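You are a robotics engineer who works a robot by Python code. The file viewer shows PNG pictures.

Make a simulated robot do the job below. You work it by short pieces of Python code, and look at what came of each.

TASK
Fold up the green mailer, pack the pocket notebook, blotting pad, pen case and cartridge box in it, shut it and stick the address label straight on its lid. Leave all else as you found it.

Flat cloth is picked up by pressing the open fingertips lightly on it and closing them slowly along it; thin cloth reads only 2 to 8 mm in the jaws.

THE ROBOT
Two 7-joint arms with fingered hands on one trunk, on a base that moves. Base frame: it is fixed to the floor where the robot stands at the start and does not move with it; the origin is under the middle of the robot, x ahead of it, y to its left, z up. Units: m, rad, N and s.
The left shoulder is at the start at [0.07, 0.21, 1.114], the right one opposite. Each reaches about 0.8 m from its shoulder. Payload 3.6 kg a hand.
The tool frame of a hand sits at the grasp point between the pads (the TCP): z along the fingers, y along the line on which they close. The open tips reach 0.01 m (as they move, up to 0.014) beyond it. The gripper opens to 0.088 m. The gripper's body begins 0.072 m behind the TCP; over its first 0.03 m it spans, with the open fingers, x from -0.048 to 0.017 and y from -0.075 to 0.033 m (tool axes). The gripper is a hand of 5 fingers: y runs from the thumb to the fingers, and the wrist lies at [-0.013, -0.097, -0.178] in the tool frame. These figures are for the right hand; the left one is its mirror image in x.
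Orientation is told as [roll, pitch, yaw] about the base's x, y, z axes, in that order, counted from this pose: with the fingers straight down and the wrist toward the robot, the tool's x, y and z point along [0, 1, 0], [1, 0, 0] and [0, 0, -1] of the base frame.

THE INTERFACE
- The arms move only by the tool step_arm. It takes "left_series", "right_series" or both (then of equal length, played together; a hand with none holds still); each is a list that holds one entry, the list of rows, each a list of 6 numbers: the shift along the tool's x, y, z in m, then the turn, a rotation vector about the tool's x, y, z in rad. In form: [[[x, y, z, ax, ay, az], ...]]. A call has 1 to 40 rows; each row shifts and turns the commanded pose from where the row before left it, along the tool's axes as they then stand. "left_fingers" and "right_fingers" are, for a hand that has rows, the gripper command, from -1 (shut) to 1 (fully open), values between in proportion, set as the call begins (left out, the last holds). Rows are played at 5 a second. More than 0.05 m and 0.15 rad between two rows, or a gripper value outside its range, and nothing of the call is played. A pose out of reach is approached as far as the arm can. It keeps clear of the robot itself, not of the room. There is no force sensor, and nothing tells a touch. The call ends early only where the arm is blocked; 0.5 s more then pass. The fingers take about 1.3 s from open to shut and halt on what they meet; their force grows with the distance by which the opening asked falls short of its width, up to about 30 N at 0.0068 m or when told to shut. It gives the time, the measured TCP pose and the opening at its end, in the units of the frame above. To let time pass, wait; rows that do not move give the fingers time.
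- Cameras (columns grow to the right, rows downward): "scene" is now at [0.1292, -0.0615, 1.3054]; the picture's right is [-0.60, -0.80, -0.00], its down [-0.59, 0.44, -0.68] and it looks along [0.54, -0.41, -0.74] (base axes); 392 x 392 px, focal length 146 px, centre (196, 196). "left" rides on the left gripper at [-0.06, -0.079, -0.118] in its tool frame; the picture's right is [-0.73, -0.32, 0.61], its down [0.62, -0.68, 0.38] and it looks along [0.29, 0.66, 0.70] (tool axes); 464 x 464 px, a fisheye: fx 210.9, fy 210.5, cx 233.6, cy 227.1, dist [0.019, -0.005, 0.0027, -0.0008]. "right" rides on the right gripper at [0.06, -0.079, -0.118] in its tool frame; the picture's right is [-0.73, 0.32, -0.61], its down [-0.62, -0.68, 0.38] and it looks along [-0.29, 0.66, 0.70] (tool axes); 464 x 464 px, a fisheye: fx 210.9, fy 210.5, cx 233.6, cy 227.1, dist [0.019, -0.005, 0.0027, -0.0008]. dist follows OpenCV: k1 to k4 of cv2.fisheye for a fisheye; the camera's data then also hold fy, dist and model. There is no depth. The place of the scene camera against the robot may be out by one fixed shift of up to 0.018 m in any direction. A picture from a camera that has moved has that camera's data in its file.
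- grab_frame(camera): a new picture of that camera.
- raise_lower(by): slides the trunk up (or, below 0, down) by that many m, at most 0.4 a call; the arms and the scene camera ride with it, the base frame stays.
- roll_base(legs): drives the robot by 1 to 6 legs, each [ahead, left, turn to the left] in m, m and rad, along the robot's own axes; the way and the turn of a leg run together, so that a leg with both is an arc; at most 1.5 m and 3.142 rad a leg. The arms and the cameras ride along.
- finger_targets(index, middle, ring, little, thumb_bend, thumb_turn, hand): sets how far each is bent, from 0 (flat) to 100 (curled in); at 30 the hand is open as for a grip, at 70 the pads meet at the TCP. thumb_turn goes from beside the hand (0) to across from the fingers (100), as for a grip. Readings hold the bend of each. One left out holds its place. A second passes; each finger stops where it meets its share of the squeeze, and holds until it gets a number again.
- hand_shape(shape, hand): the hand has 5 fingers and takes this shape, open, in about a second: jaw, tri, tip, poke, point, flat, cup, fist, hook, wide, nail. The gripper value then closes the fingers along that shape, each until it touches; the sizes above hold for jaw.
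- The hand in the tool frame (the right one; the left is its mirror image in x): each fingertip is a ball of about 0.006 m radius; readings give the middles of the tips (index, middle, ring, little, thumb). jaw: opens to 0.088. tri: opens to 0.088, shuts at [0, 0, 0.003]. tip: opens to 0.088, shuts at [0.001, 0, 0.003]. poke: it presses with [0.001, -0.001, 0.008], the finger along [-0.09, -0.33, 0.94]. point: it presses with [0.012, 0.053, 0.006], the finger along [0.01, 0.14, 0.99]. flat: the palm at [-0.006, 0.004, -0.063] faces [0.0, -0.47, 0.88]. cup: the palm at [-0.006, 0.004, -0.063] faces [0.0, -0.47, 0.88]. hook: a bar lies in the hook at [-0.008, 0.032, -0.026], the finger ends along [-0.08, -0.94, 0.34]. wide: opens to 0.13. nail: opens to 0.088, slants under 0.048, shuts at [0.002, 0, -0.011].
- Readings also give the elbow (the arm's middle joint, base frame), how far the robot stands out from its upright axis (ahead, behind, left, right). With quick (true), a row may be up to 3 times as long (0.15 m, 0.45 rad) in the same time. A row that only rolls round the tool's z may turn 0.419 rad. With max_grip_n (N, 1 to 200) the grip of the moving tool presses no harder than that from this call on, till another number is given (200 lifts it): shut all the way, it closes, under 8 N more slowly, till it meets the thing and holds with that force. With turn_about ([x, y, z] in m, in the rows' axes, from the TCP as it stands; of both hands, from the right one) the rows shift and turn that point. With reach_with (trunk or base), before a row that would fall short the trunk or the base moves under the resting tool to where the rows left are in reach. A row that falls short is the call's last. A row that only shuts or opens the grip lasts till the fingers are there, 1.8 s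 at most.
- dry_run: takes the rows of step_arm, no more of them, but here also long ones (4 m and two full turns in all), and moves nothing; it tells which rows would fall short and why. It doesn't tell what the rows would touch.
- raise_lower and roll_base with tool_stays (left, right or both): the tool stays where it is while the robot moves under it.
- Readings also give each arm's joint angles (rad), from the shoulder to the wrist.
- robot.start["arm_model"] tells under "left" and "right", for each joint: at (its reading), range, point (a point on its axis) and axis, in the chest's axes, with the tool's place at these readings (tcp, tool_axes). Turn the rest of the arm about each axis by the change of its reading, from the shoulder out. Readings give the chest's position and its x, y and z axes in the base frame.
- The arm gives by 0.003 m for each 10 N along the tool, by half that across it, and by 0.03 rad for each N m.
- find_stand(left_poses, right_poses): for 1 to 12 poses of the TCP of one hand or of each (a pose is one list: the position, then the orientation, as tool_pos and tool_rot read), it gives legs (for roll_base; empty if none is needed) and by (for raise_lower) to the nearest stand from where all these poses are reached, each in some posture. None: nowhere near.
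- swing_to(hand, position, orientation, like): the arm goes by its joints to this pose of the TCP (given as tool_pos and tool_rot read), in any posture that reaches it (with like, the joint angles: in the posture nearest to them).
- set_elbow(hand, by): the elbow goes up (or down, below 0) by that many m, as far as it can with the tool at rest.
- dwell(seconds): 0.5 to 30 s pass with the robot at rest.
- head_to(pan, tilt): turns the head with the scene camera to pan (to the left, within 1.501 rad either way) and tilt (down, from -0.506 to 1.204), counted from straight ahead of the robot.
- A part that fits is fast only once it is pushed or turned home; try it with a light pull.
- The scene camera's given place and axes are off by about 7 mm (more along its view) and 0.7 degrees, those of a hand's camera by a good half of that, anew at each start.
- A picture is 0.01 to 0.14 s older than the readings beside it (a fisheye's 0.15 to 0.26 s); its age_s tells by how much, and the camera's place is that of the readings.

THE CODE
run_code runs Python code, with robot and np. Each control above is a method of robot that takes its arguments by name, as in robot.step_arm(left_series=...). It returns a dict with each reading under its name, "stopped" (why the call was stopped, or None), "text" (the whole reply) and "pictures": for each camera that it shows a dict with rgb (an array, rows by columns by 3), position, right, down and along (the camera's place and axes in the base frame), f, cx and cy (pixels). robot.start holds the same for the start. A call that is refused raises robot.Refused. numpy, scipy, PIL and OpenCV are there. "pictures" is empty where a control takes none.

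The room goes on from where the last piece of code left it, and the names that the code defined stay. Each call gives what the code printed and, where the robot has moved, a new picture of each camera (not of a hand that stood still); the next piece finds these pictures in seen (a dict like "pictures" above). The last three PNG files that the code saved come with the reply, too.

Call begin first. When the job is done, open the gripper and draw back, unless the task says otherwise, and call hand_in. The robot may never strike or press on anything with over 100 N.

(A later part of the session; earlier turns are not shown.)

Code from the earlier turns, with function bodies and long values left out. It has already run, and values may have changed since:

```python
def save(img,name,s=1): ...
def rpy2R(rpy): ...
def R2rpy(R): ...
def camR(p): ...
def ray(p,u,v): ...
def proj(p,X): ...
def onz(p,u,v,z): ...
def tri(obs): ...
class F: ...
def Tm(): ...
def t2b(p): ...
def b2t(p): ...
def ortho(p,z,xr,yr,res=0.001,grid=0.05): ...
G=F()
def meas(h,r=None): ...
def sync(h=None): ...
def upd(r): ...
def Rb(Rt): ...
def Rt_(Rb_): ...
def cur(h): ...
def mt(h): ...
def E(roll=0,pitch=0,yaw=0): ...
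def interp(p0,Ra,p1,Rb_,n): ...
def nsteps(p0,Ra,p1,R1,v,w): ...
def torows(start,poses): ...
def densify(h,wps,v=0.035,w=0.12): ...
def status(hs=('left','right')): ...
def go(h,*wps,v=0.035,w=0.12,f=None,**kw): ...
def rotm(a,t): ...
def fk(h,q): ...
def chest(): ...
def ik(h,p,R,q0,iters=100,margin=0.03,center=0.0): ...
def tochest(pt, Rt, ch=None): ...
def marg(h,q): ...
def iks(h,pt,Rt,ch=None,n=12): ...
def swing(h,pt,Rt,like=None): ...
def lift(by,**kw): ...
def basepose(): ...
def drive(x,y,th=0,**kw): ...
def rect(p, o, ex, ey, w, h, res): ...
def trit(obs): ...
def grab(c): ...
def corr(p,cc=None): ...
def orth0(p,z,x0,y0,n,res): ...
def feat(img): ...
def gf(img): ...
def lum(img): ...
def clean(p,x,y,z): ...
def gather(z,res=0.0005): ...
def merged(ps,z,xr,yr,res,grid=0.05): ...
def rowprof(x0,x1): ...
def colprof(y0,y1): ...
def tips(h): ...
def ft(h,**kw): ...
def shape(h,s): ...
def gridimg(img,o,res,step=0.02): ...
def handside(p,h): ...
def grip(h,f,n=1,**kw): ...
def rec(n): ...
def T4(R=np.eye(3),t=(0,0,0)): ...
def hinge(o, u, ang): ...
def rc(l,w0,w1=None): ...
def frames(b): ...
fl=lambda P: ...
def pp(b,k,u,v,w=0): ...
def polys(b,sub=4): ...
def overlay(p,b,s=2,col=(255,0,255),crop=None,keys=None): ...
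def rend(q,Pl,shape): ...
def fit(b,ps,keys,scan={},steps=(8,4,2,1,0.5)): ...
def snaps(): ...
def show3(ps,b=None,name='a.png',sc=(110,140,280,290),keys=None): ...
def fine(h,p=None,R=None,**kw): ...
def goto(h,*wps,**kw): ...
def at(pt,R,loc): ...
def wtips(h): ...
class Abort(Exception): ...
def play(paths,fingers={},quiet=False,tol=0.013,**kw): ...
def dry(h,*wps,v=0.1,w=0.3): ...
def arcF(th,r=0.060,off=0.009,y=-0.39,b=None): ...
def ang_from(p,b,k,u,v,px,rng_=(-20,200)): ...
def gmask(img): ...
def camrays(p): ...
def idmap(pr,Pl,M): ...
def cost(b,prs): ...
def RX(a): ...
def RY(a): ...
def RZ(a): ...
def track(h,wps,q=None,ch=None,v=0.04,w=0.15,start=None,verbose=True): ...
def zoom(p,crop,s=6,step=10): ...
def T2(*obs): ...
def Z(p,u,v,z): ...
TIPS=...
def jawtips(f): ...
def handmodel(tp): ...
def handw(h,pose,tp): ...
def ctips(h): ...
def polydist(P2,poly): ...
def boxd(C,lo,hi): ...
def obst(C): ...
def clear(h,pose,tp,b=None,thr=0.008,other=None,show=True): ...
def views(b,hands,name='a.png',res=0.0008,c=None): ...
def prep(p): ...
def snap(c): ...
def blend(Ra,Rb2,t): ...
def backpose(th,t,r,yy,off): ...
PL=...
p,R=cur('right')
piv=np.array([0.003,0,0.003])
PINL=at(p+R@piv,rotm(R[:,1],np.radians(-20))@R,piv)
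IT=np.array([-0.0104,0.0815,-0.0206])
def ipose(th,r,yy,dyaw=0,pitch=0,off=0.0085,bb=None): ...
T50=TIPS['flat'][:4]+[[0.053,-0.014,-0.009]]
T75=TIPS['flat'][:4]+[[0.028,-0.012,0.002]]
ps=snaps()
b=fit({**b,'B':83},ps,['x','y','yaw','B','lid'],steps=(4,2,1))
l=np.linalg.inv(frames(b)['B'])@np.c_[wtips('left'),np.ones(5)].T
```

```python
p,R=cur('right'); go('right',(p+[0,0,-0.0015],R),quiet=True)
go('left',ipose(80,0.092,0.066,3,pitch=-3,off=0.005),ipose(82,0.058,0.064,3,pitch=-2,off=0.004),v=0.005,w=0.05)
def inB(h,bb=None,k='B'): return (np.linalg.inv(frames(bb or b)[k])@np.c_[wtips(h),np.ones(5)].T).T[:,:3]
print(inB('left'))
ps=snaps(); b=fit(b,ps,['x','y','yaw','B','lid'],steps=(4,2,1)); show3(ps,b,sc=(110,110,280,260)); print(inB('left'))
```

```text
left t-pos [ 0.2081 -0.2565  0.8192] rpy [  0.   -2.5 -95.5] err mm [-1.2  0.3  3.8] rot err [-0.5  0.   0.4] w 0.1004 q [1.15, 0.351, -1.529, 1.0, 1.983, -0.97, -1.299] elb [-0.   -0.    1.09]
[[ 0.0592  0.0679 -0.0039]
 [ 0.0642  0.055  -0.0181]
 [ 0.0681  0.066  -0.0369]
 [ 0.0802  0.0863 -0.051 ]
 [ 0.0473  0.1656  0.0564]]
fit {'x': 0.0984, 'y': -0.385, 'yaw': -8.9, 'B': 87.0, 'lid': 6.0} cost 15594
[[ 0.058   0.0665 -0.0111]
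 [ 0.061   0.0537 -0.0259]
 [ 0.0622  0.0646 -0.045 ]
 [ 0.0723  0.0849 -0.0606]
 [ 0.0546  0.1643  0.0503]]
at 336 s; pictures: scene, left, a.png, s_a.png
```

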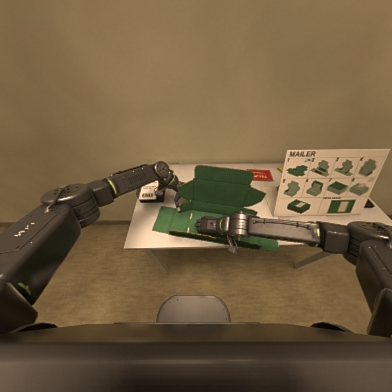

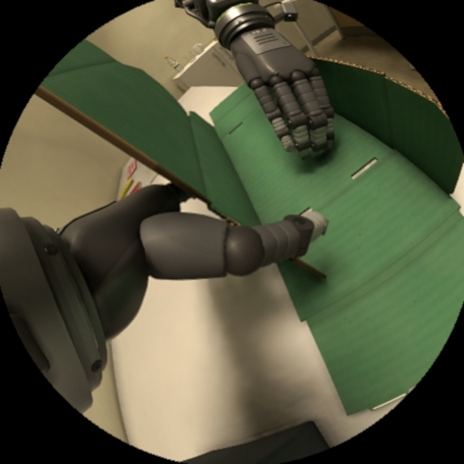

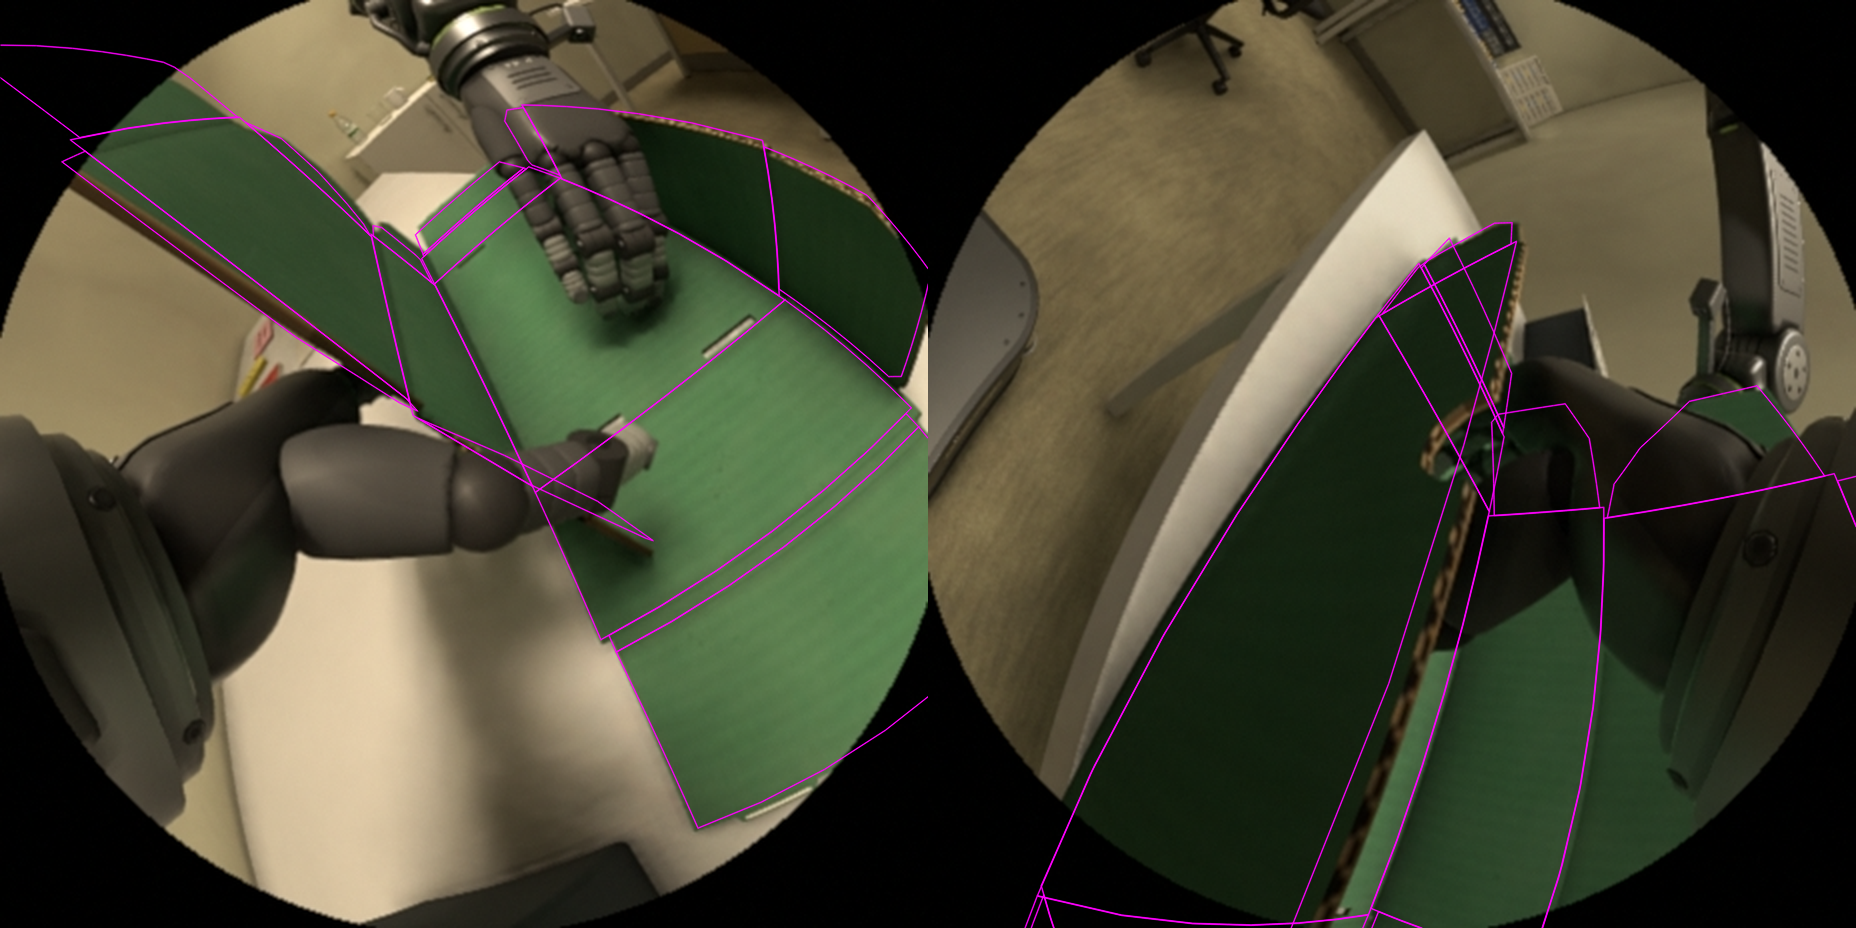

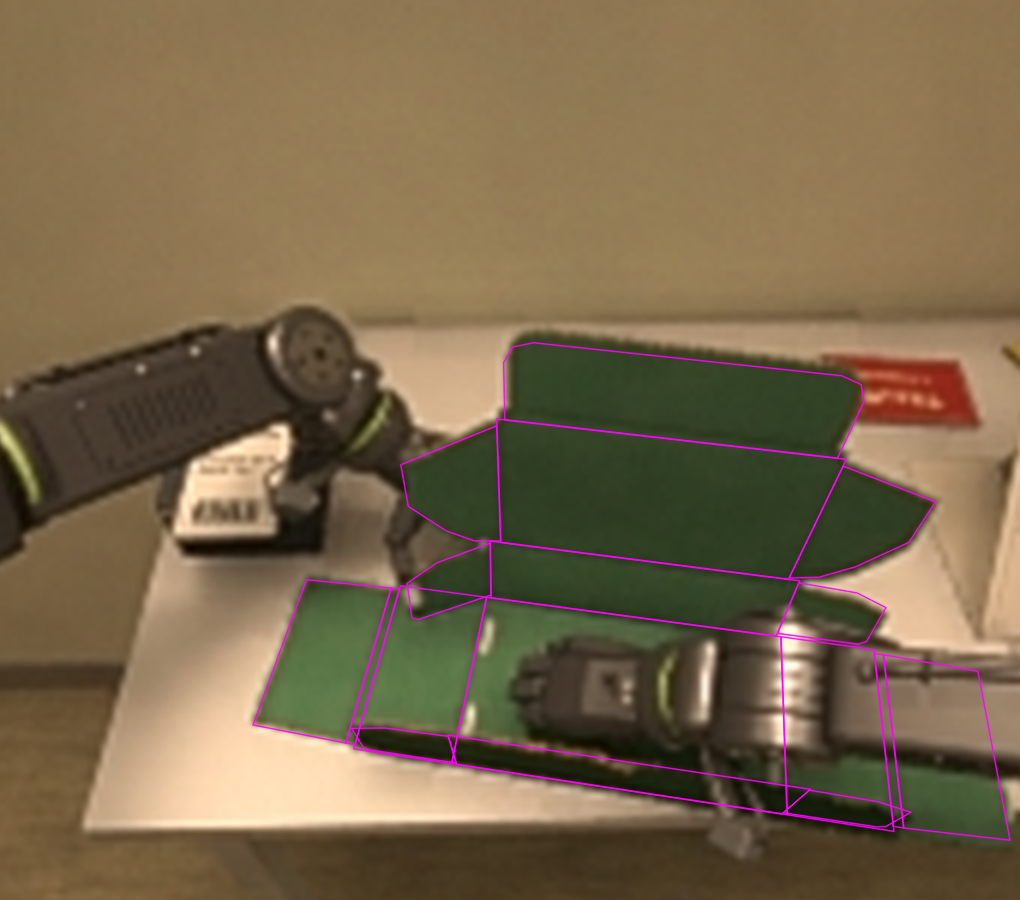

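```python
ft('left',thumb_bend=66,thumb_turn=65); upd(robot.dwell(seconds=0.6)); print(G.r['left_bend'],inB('left')[4])
ft('left',thumb_bend=66,thumb_turn=92); upd(robot.dwell(seconds=0.6)); print(G.r['left_bend'],inB('left')[4],tips('left')[4])
ps=snaps(); b=fit({**b,'BL':0},ps,['x','y','yaw','B','lid','BL'],steps=(4,2,1)); show3(ps,b,sc=(110,110,280,260)); print(inB('left'))
```

```text
[3.0, 0.0, 0.0, 2.0, 36.0, 49.0] [0.0398 0.1726 0.0323]
[6.0, 0.0, 0.0, 2.0, 19.0, 98.0] [0.0322 0.172  0.0039] [-0.0162 -0.029   0.0033]
fit {'x': 0.0984, 'y': -0.385, 'yaw': -8.9, 'B': 87.0, 'lid': 6.0, 'BL': -10.0} cost 14589
[[ 0.0553  0.069  -0.0122]
 [ 0.0606  0.054  -0.0256]
 [ 0.0619  0.0649 -0.0447]
 [ 0.0719  0.0852 -0.0604]
 [ 0.0322  0.172   0.0039]]
at 340 s; pictures: scene, left, a.png, s_a.png
```

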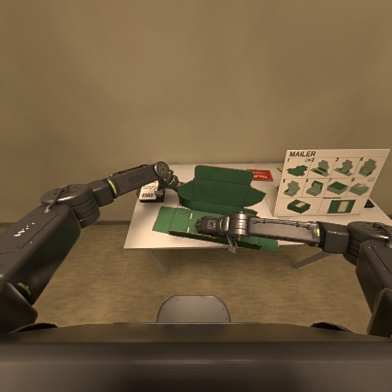

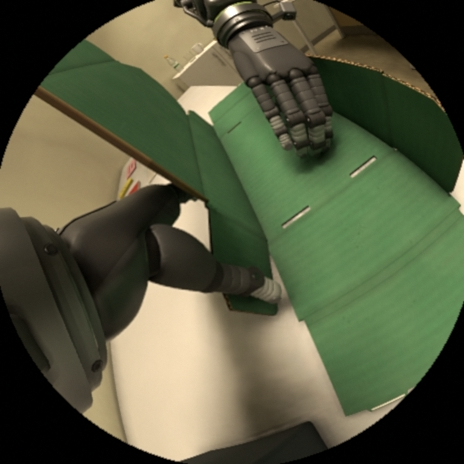

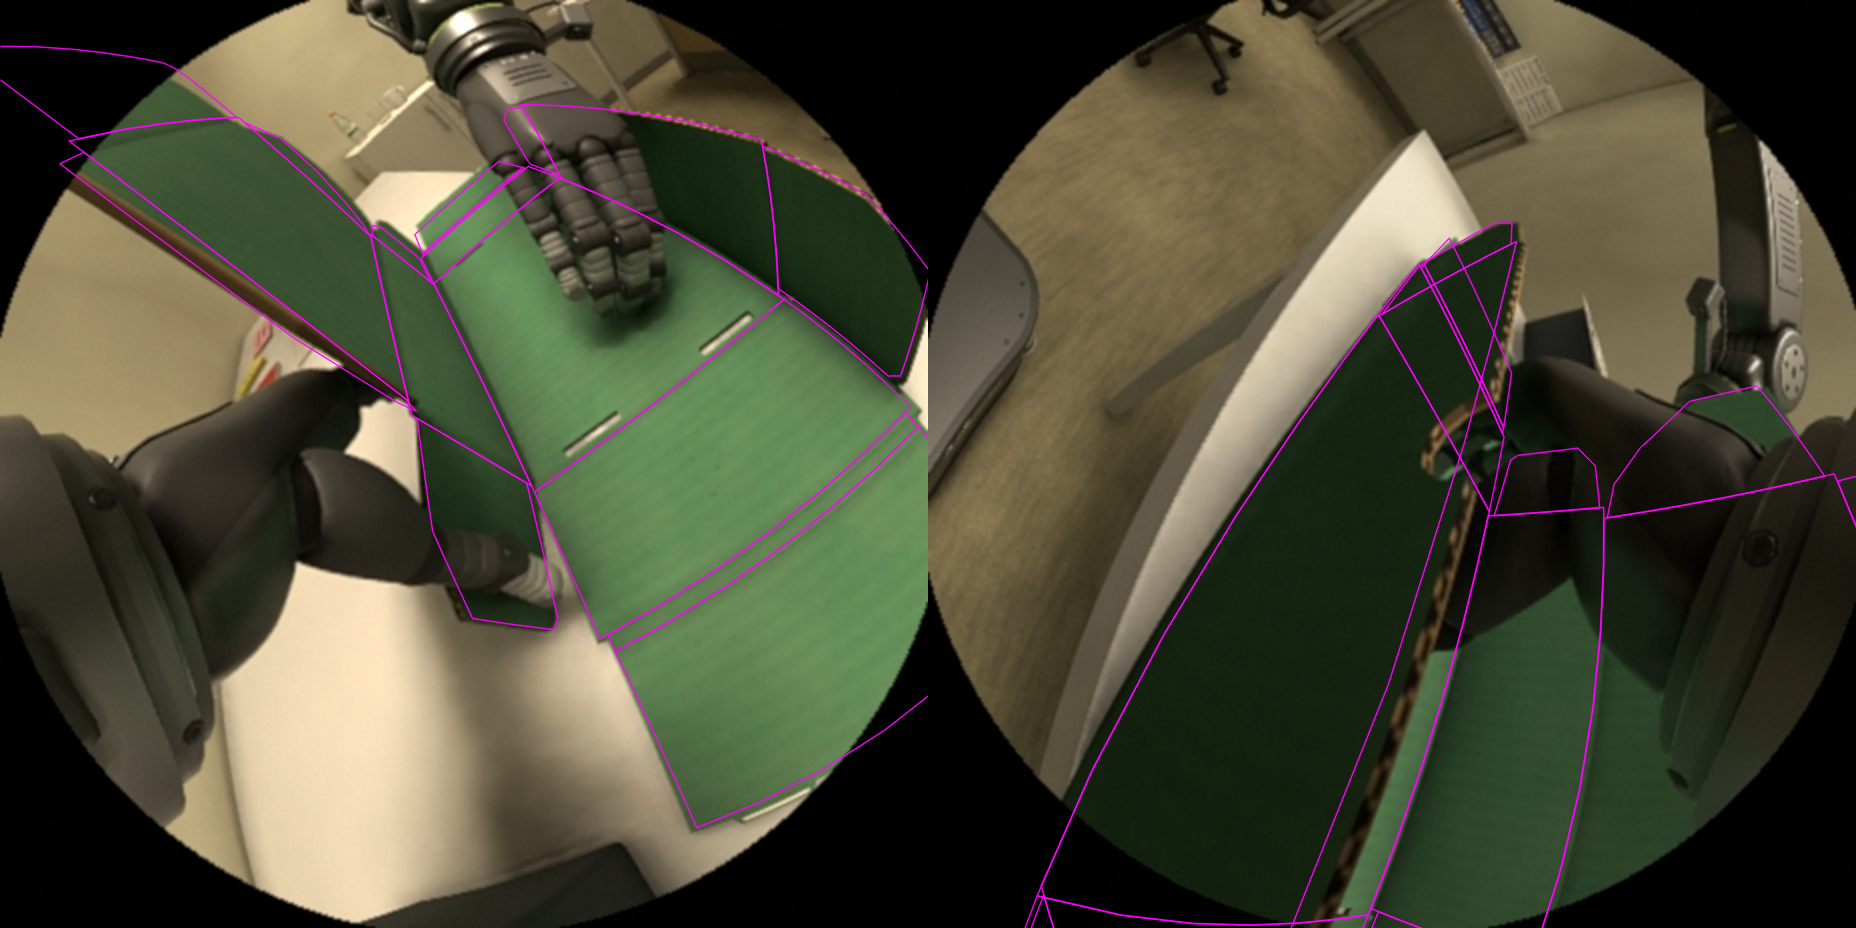

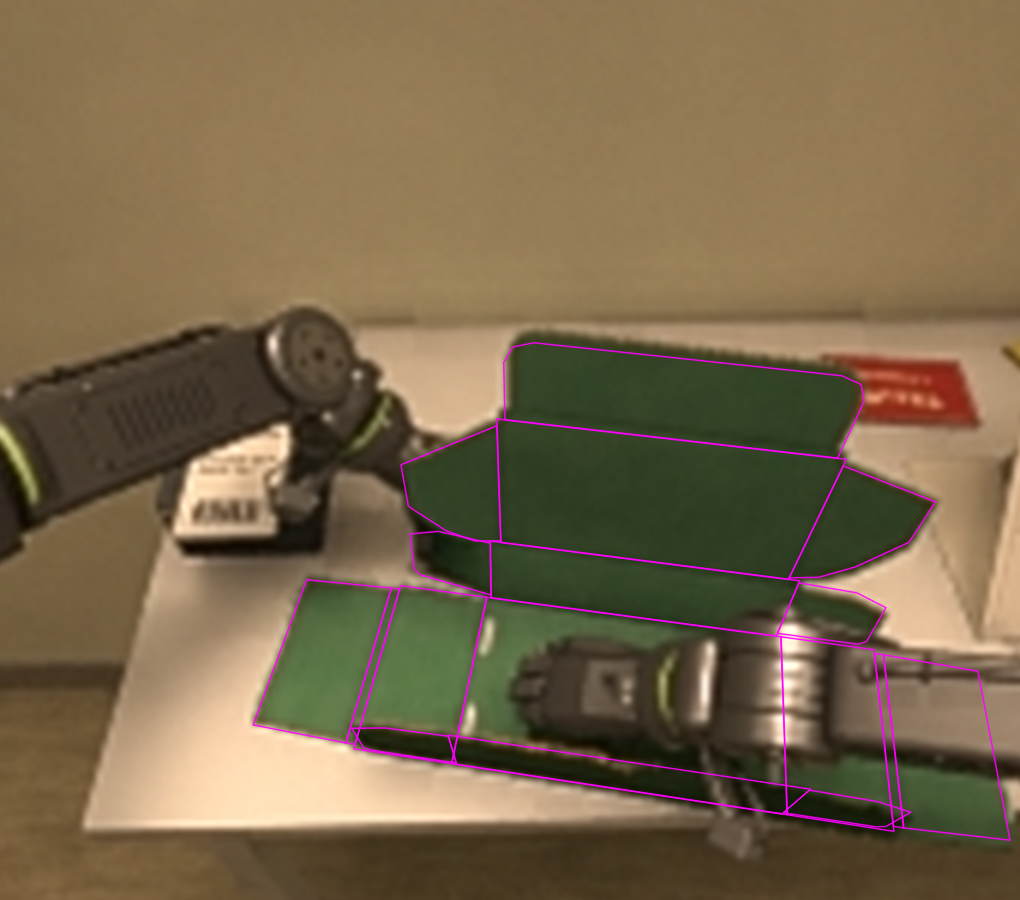

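```python
go('left',*[ipose(t,0.058,0.064,2,pitch=-2,off=0.004) for t in (90,98,106,112)],v=0.005,w=0.05); status(['right'])
ps=snaps(); b=fit({**b,'B':110,'lid':0},ps,['x','y','yaw','B','lid','BL'],steps=(4,2,1)); show3(ps,b,sc=(110,110,280,260)); print(inB('left'))
```

```text
left t-pos [ 0.1819 -0.2508  0.8178] rpy [  0.2  -2.5 -96.5] err mm [-0.3  0.5  4. ] rot err [-0.5 -0.2  0.4] w 0.0946 q [1.154, 0.438, -1.583, 1.175, 1.967, -0.904, -1.237] elb [-0.01  0.03  1.09]
right t-pos [ 0.0761 -0.3542  0.7919] rpy [-20.3  -0.5  80.2] err mm [-1.7  0.6  5.1] rot err [ 0.4 -0.4  0.2] w 0.0692 q [0.902, 0.799, -1.625, 1.97, 0.55, -0.609, -0.012] elb [-0.09 -0.7   1.06]
fit {'x': 0.0972, 'y': -0.3838, 'yaw': -9.5, 'B': 106.0, 'lid': 0.0, 'BL': 3.0} cost 17884
[[ 0.0544  0.0704 -0.0058]
 [ 0.0555  0.0549 -0.0174]
 [ 0.0505  0.0657 -0.036 ]
 [ 0.055   0.0859 -0.0542]
 [ 0.0397  0.174   0.025 ]]
at 342 s; pictures: scene, left, a.png, s_a.png
```

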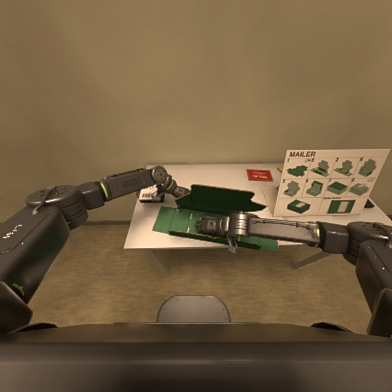

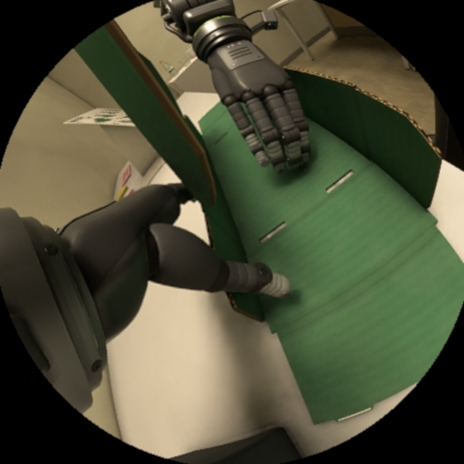

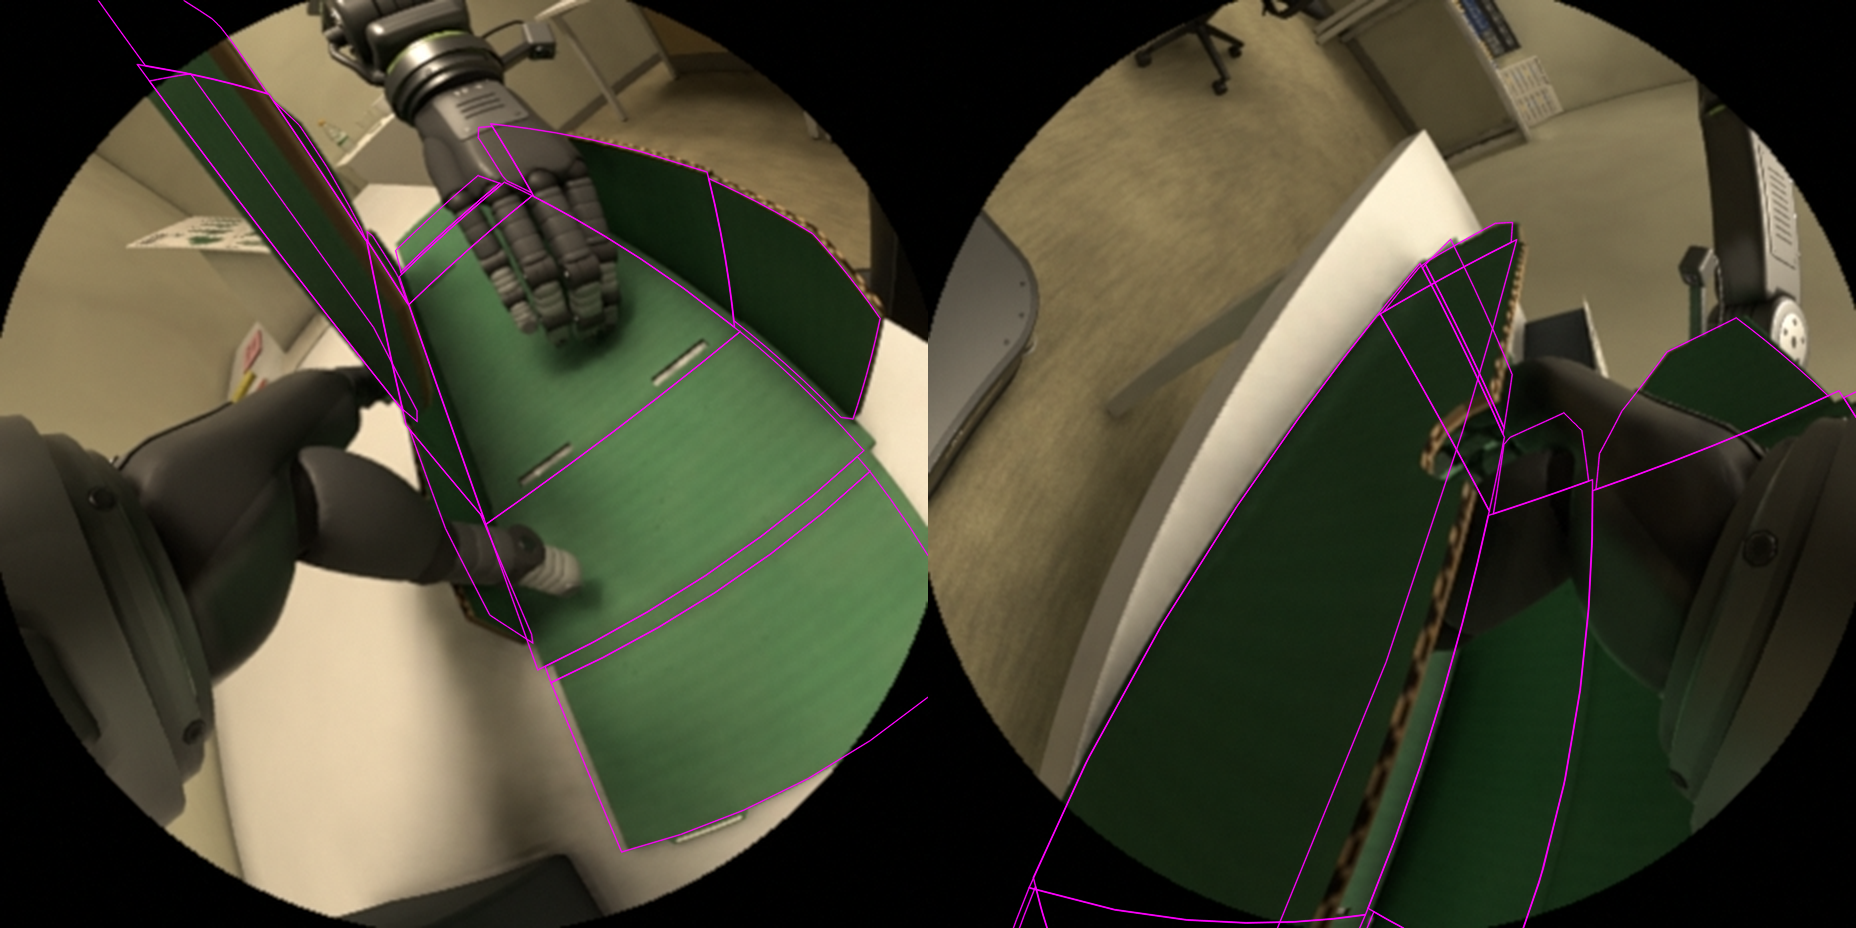

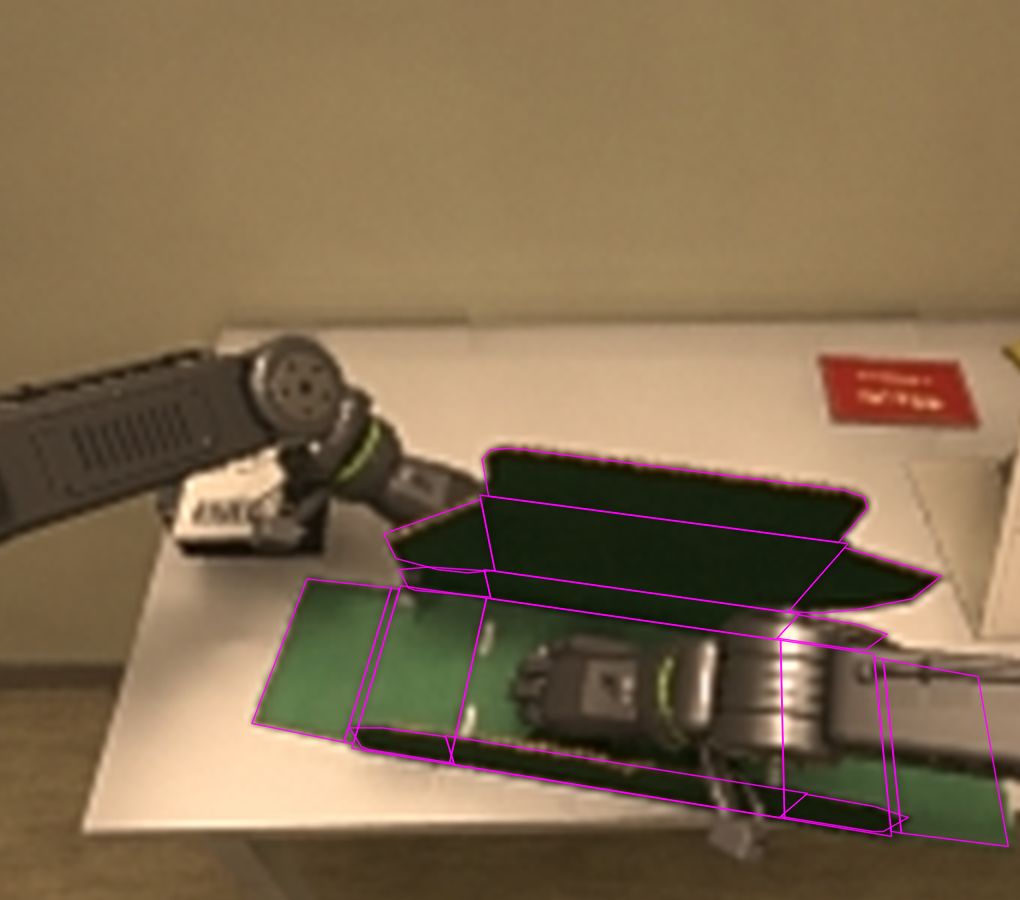

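```python
b.update(x=0.0984,y=-0.385,yaw=-8.9)
go('left',*[ipose(t,0.058,0.064,1,pitch=-2,off=0.004) for t in (118,124,130)],v=0.004,w=0.05); status(['right'])
ps=snaps(); b2=fit({**b,'B':120,'lid':-6},ps,['x','y','yaw','B','lid','BL'],steps=(4,2,1)); show3(ps,b2,sc=(110,110,280,260)); print(inB('left',b2),G.r['left_bend'])
```

```text
left t-pos [ 0.1688 -0.2499  0.8106] rpy [  0.2  -2.6 -97.1] err mm [ 1.3 -0.7  5. ] rot err [-0.6 -0.1  0.8] w 0.0957 q [1.134, 0.468, -1.588, 1.23, 1.948, -0.883, -1.227] elb [-0.01  0.03  1.09]
right t-pos [ 0.076  -0.354   0.7919] rpy [-20.3  -0.5  80.2] err mm [-1.8  0.8  5.1] rot err [ 0.4 -0.4  0.2] w 0.0692 q [0.902, 0.799, -1.625, 1.97, 0.55, -0.607, -0.014] elb [-0.09 -0.7   1.06]
fit {'x': 0.0972, 'y': -0.3862, 'yaw': -9.5, 'B': 124.0, 'lid': -4.0, 'BL': 21.0} cost 20636
[[ 0.0526  0.0703 -0.0072]
 [ 0.0496  0.0559 -0.0179]
 [ 0.039   0.0666 -0.0342]
 [ 0.0374  0.0866 -0.0529]
 [ 0.0469  0.1753  0.0264]] [5.0, 0.0, 0.0, 2.0, 32.0, 91.0]
at 344 s; pictures: scene, left, a.png, s_a.png
```

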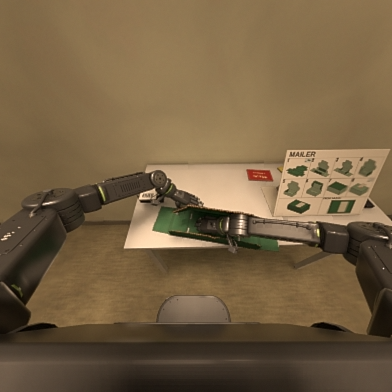

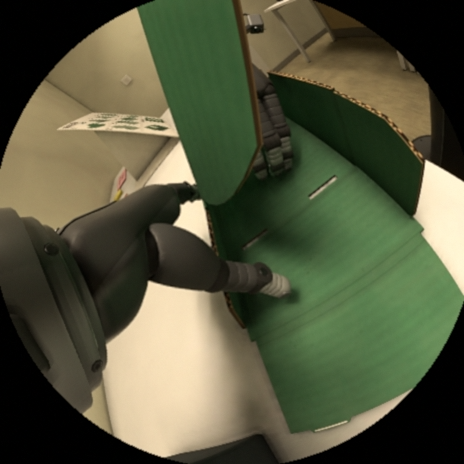

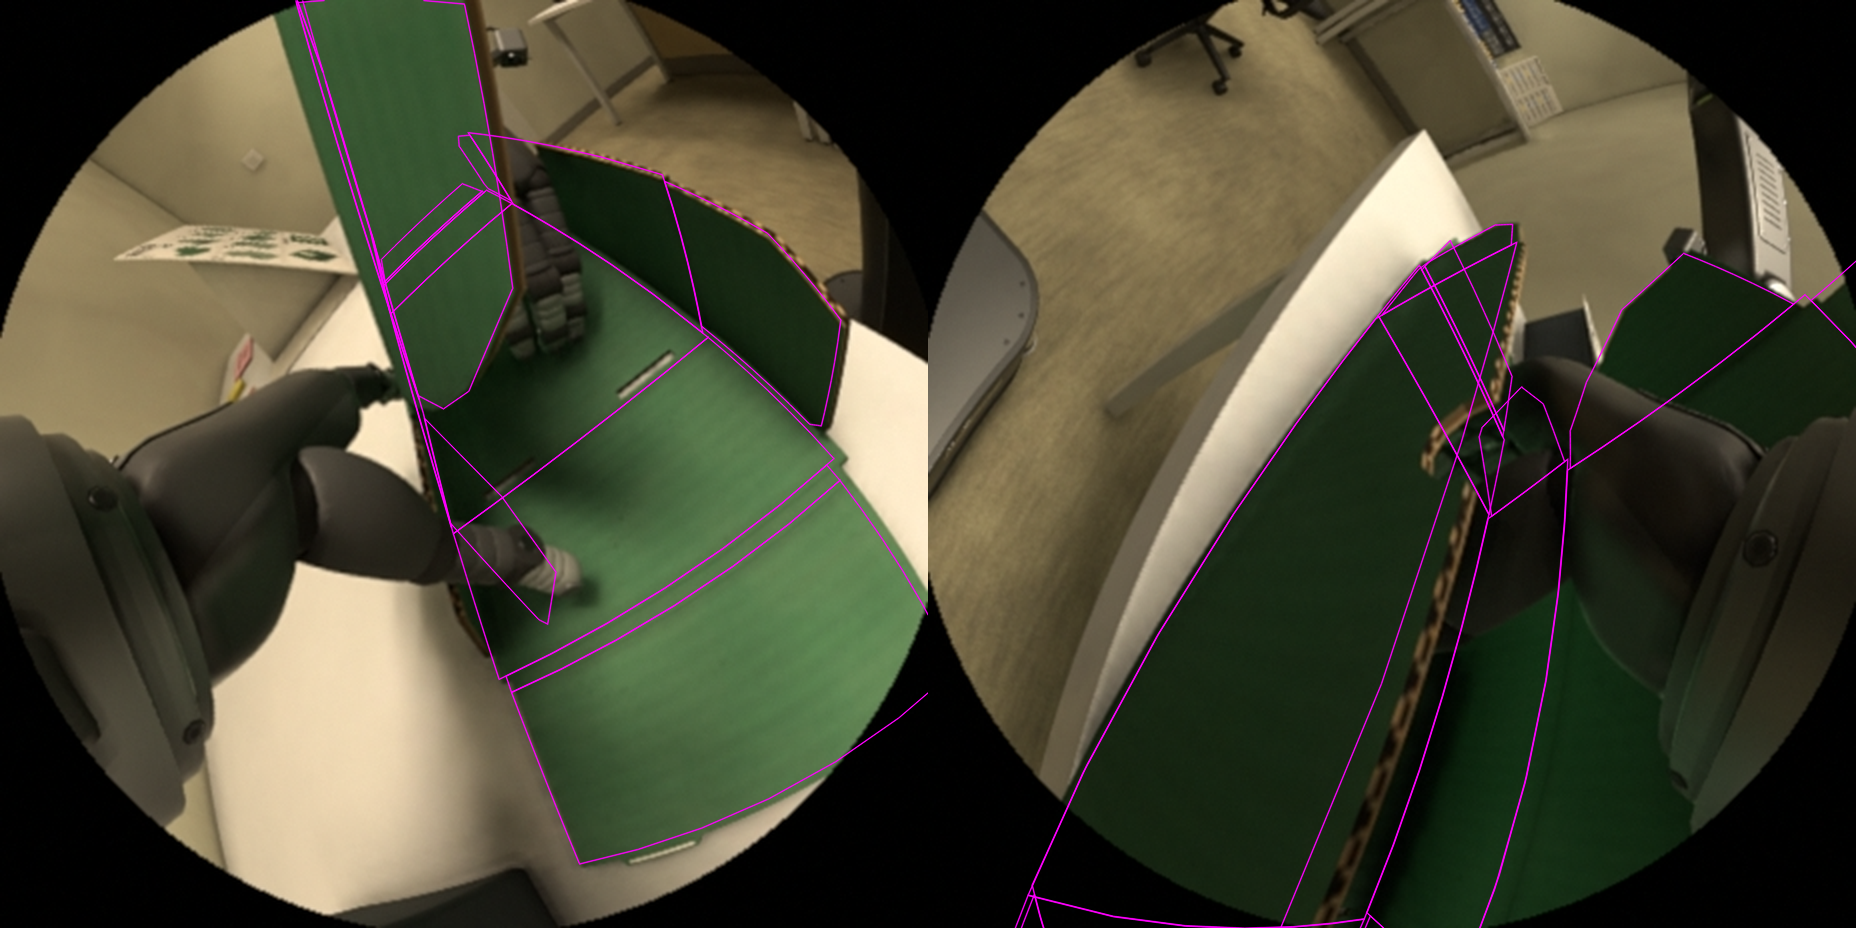

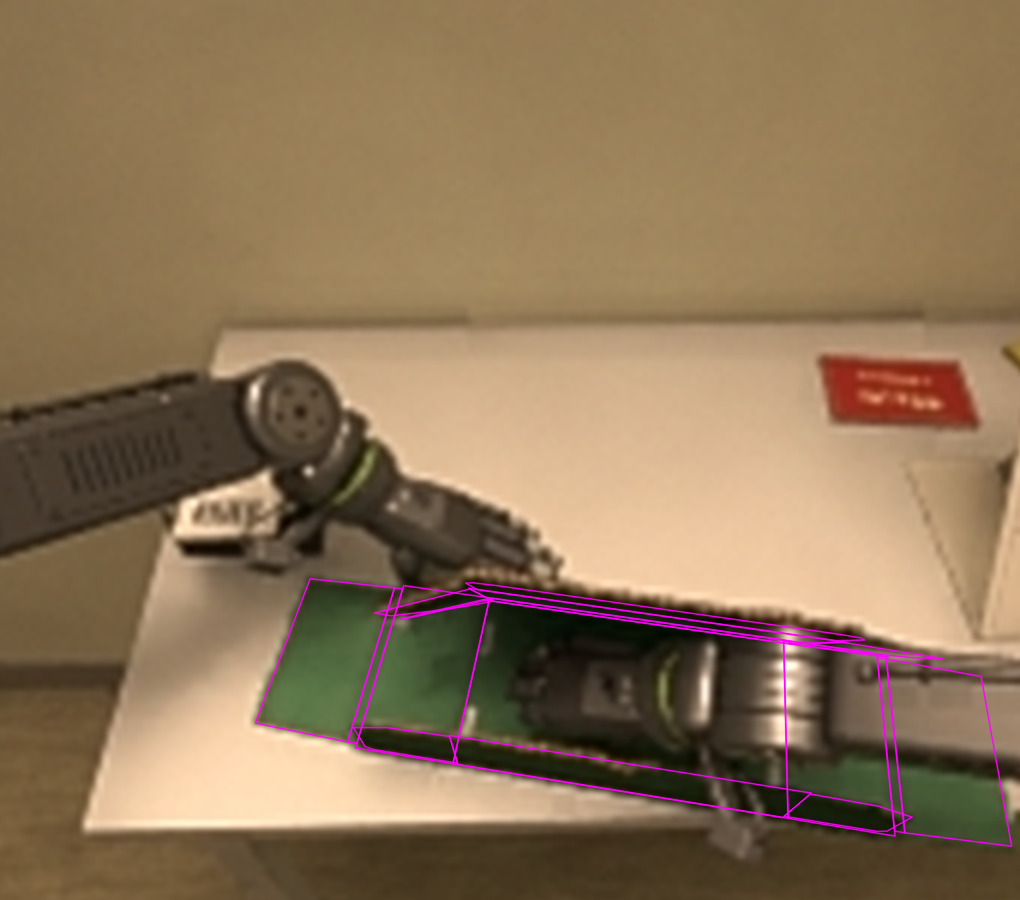

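```python
go('left',ipose(136,0.058,0.064,1,pitch=-2,off=0.004),v=0.003,w=0.05); status(['right'])
ps=snaps(); b2=fit({**b2,'B':126,'lid':-8,'BL':0},ps,['x','y','yaw','B','lid'],steps=(4,2,1)); print(inB('left',b2),G.r['left_bend'])
upd(robot.dwell(seconds=10))
go('left',*[ipose(t,0.058,0.064,2,pitch=-2,off=0.004) for t in (124,112,100,90)],v=0.005,w=0.05)
ft('left',thumb_bend=40,thumb_turn=40); upd(robot.dwell(seconds=0.6))
go('left',ipose(70,0.07,0.08,-3,pitch=-2,off=0.012),v=0.005,w=0.05)
ps=snaps(); b=fit({**b,'B':85,'lid':0,'BL':15},ps,['x','y','yaw','B','lid','BL','DL'],steps=(8,4,2,1)); show3(ps,b,sc=(110,110,280,260)); print(inB('left'))
```

```text
left t-pos [ 0.1646 -0.2481  0.809 ] rpy [  0.1  -2.8 -96.9] err mm [1.8 0.3 7.3] rot err [-0.8  0.   1. ] w 0.0963 q [1.126, 0.482, -1.59, 1.255, 1.941, -0.867, -1.218] elb [-0.02  0.04  1.08]
right t-pos [ 0.076  -0.354   0.7919] rpy [-20.3  -0.5  80.2] err mm [-1.8  0.8  5.1] rot err [ 0.4 -0.4  0.2] w 0.0692 q [0.902, 0.799, -1.625, 1.97, 0.55, -0.607, -0.012] elb [-0.09 -0.7   1.06]
fit {'x': 0.0972, 'y': -0.3856, 'yaw': -10.1, 'B': 126.0, 'lid': -6.0} cost 21124
[[ 0.0536  0.0718 -0.0073]
 [ 0.0505  0.057  -0.0151]
 [ 0.0394  0.0679 -0.0308]
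 [ 0.0373  0.0882 -0.0493]
 [ 0.0501  0.1759  0.0308]] [4.0, 0.0, 0.0, 2.0, 32.0, 91.0]
left t-pos [ 0.2048 -0.2532  0.8192] rpy [  0.   -2.2 -97. ] err mm [0.9 1.5 2.6] rot err [-0.2  0.  -0.1] w 0.0971 q [1.15, 0.358, -1.531, 1.011, 1.981, -0.986, -1.314] elb [-0.   -0.    1.09]
left t-pos [ 0.2453 -0.2453  0.8243] rpy [   0.1   -2.4 -101.9] err mm [1.3 0.4 4.1] rot err [-0.4 -0.   0. ] w 0.1209 q [1.178, 0.12, -1.445, 0.483, 2.046, -1.223, -1.642] elb [ 0.01 -0.07  1.09]
fit {'x': 0.1002, 'y': -0.3856, 'yaw': -8.3, 'B': 102.0, 'lid': -13.0, 'BL': 63.0, 'DL': 12.0} cost 14213
[[ 0.0502  0.0847 -0.0534]
 [ 0.0522  0.0686 -0.0651]
 [ 0.0482  0.0772 -0.0851]
 [ 0.0534  0.0954 -0.1051]
 [ 0.0676  0.2093  0.001 ]]
at 363 s; pictures: scene, left, a.png, s_a.png
```

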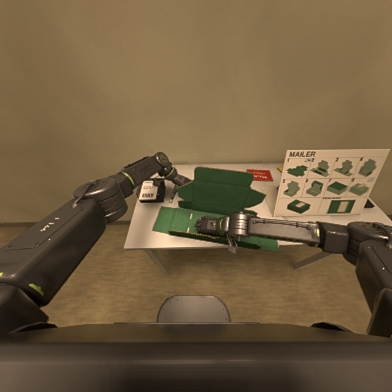

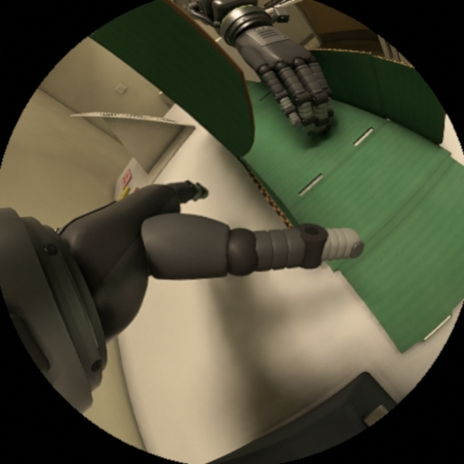

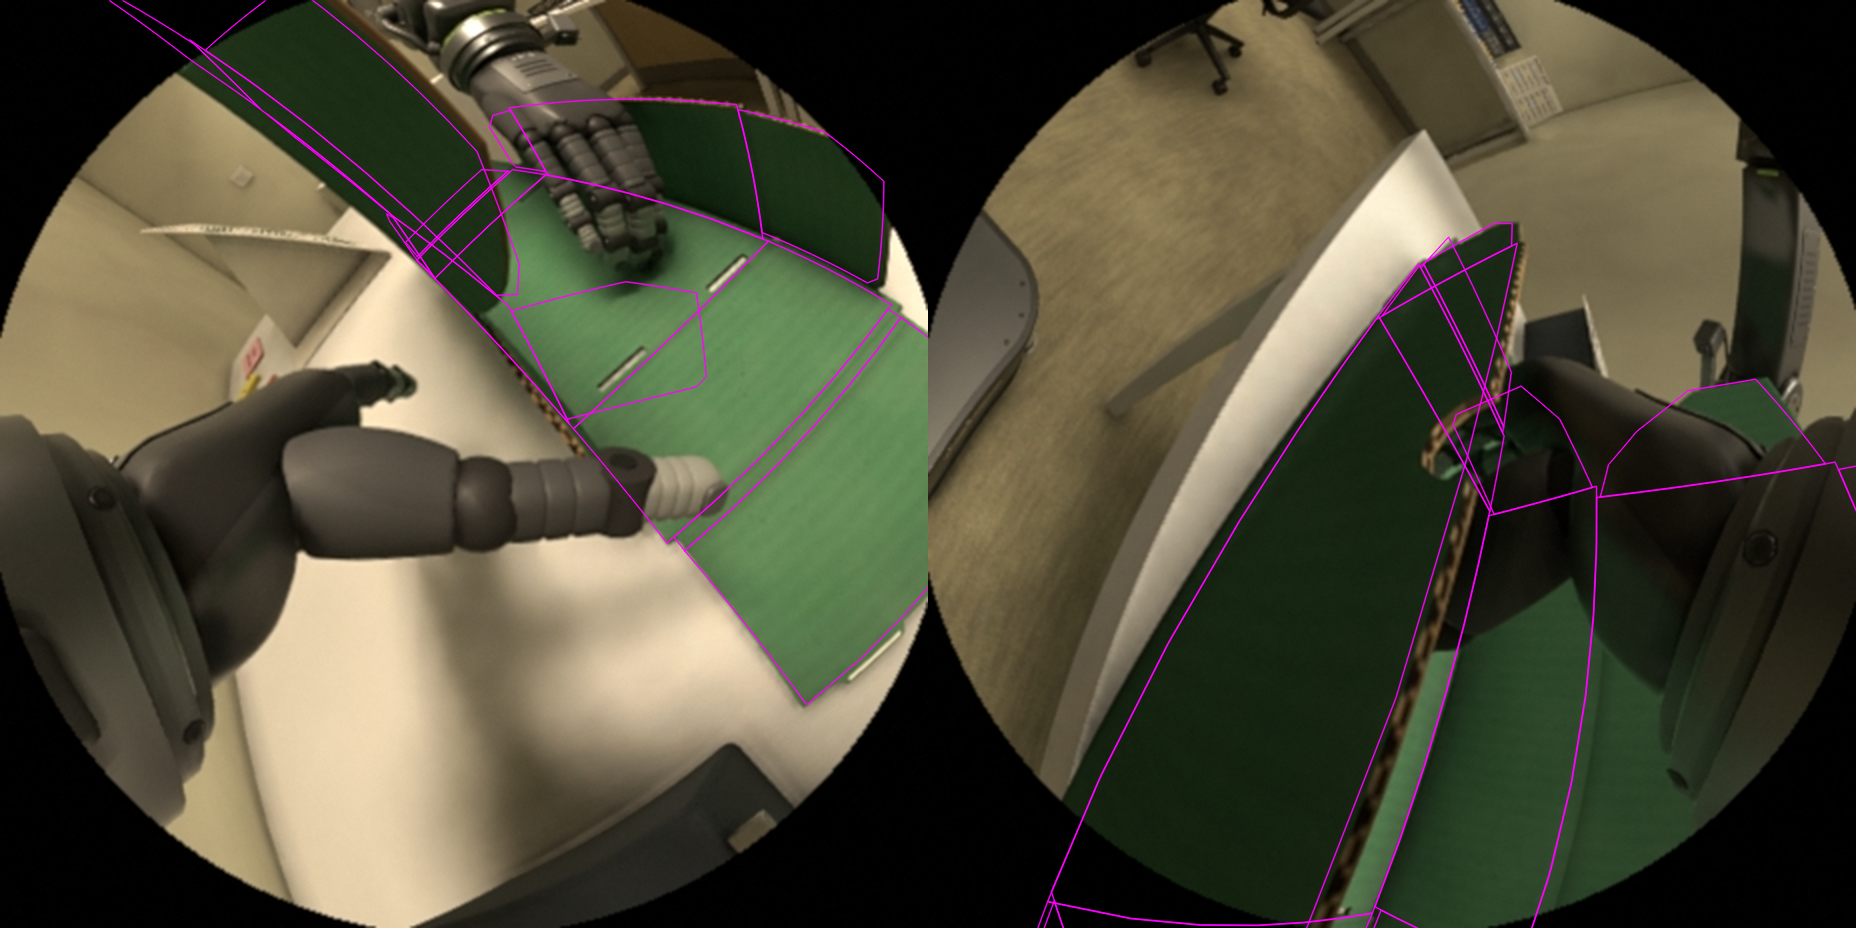

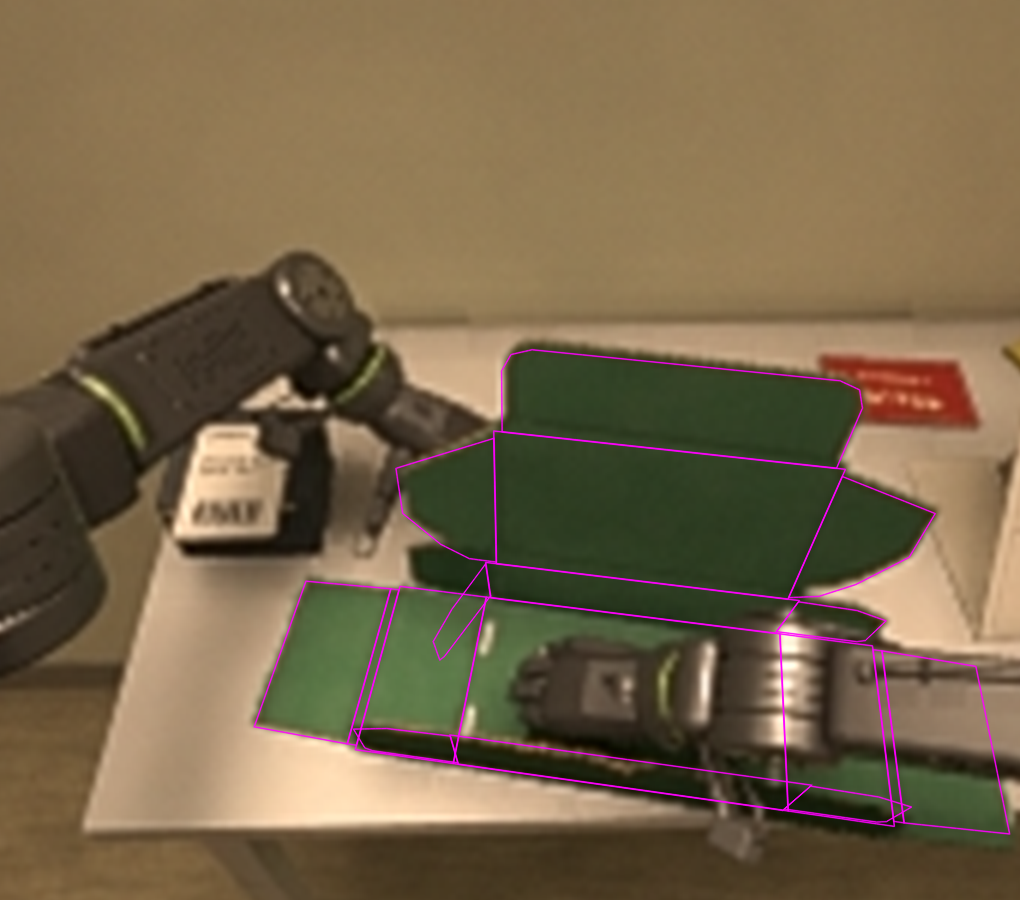

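```python
b.update(B=94,lid=-2,BL=3,DL=12)
p,R=cur('left')
wps=[(p+[-0.01,0.03,0.04],R),(p+[-0.025,0.11,0.10],R),([0.13,-0.10,0.97],E(0,0,-65))]
for w_ in wps: clear('left',w_,ctips('left'),b,thr=0.012)
p,R=cur('right'); wr=[(p+[0,0,0.02],R),(p+[0,0,0.10],R),([0.04,-0.56,0.97],E(0,0,45))]
for w_ in wr: clear('right',w_,ctips('right'),b,thr=0.008)
if dry('left',*wps) and dry('right',*wr):
    go('left',*wps,v=0.02); shape('left','jaw'); go('right',*wr,v=0.02)
    ps=snaps(); BOX=fit(b,ps,['x','y','yaw','F','B','lid','DL','DR','T'],steps=(4,2,1)); show3(ps,BOX,sc=(110,110,280,260))
```

```text
clear
clear
clear
clear
clear
clear
6 rows: ['every row is in reach']
5 rows: ['every row is in reach']
left t-pos [ 0.1303 -0.0985  0.9717] rpy [ -0.1  -0.6 -64.9] err mm [0.3 1.5 1.7] rot err [-0.6 -0.2  0.1] w 0.1209 q [1.417, 1.134, -1.576, 1.943, 1.714, -0.846, -0.426] elb [-0.12  0.18  1.18]
right t-pos [ 0.0381 -0.5593  0.968 ] rpy [-0.6  0.1 45.1] err mm [-1.9  0.7 -2. ] rot err [-0.4 -0.4  0.1] w 0.0703 q [1.166, 1.6, -1.412, 2.321, 1.443, -0.737, -0.073] elb [-0.25 -0.81  1.21]
fit {'x': 0.0978, 'y': -0.3868, 'yaw': -10.1, 'F': 83.0, 'B': 94.0, 'lid': -2.0, 'DL': 23.0, 'DR': -10.0, 'T': 0.0} cost 8196
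at 372 s; pictures: scene, right, left, a.png, s_a.png
```

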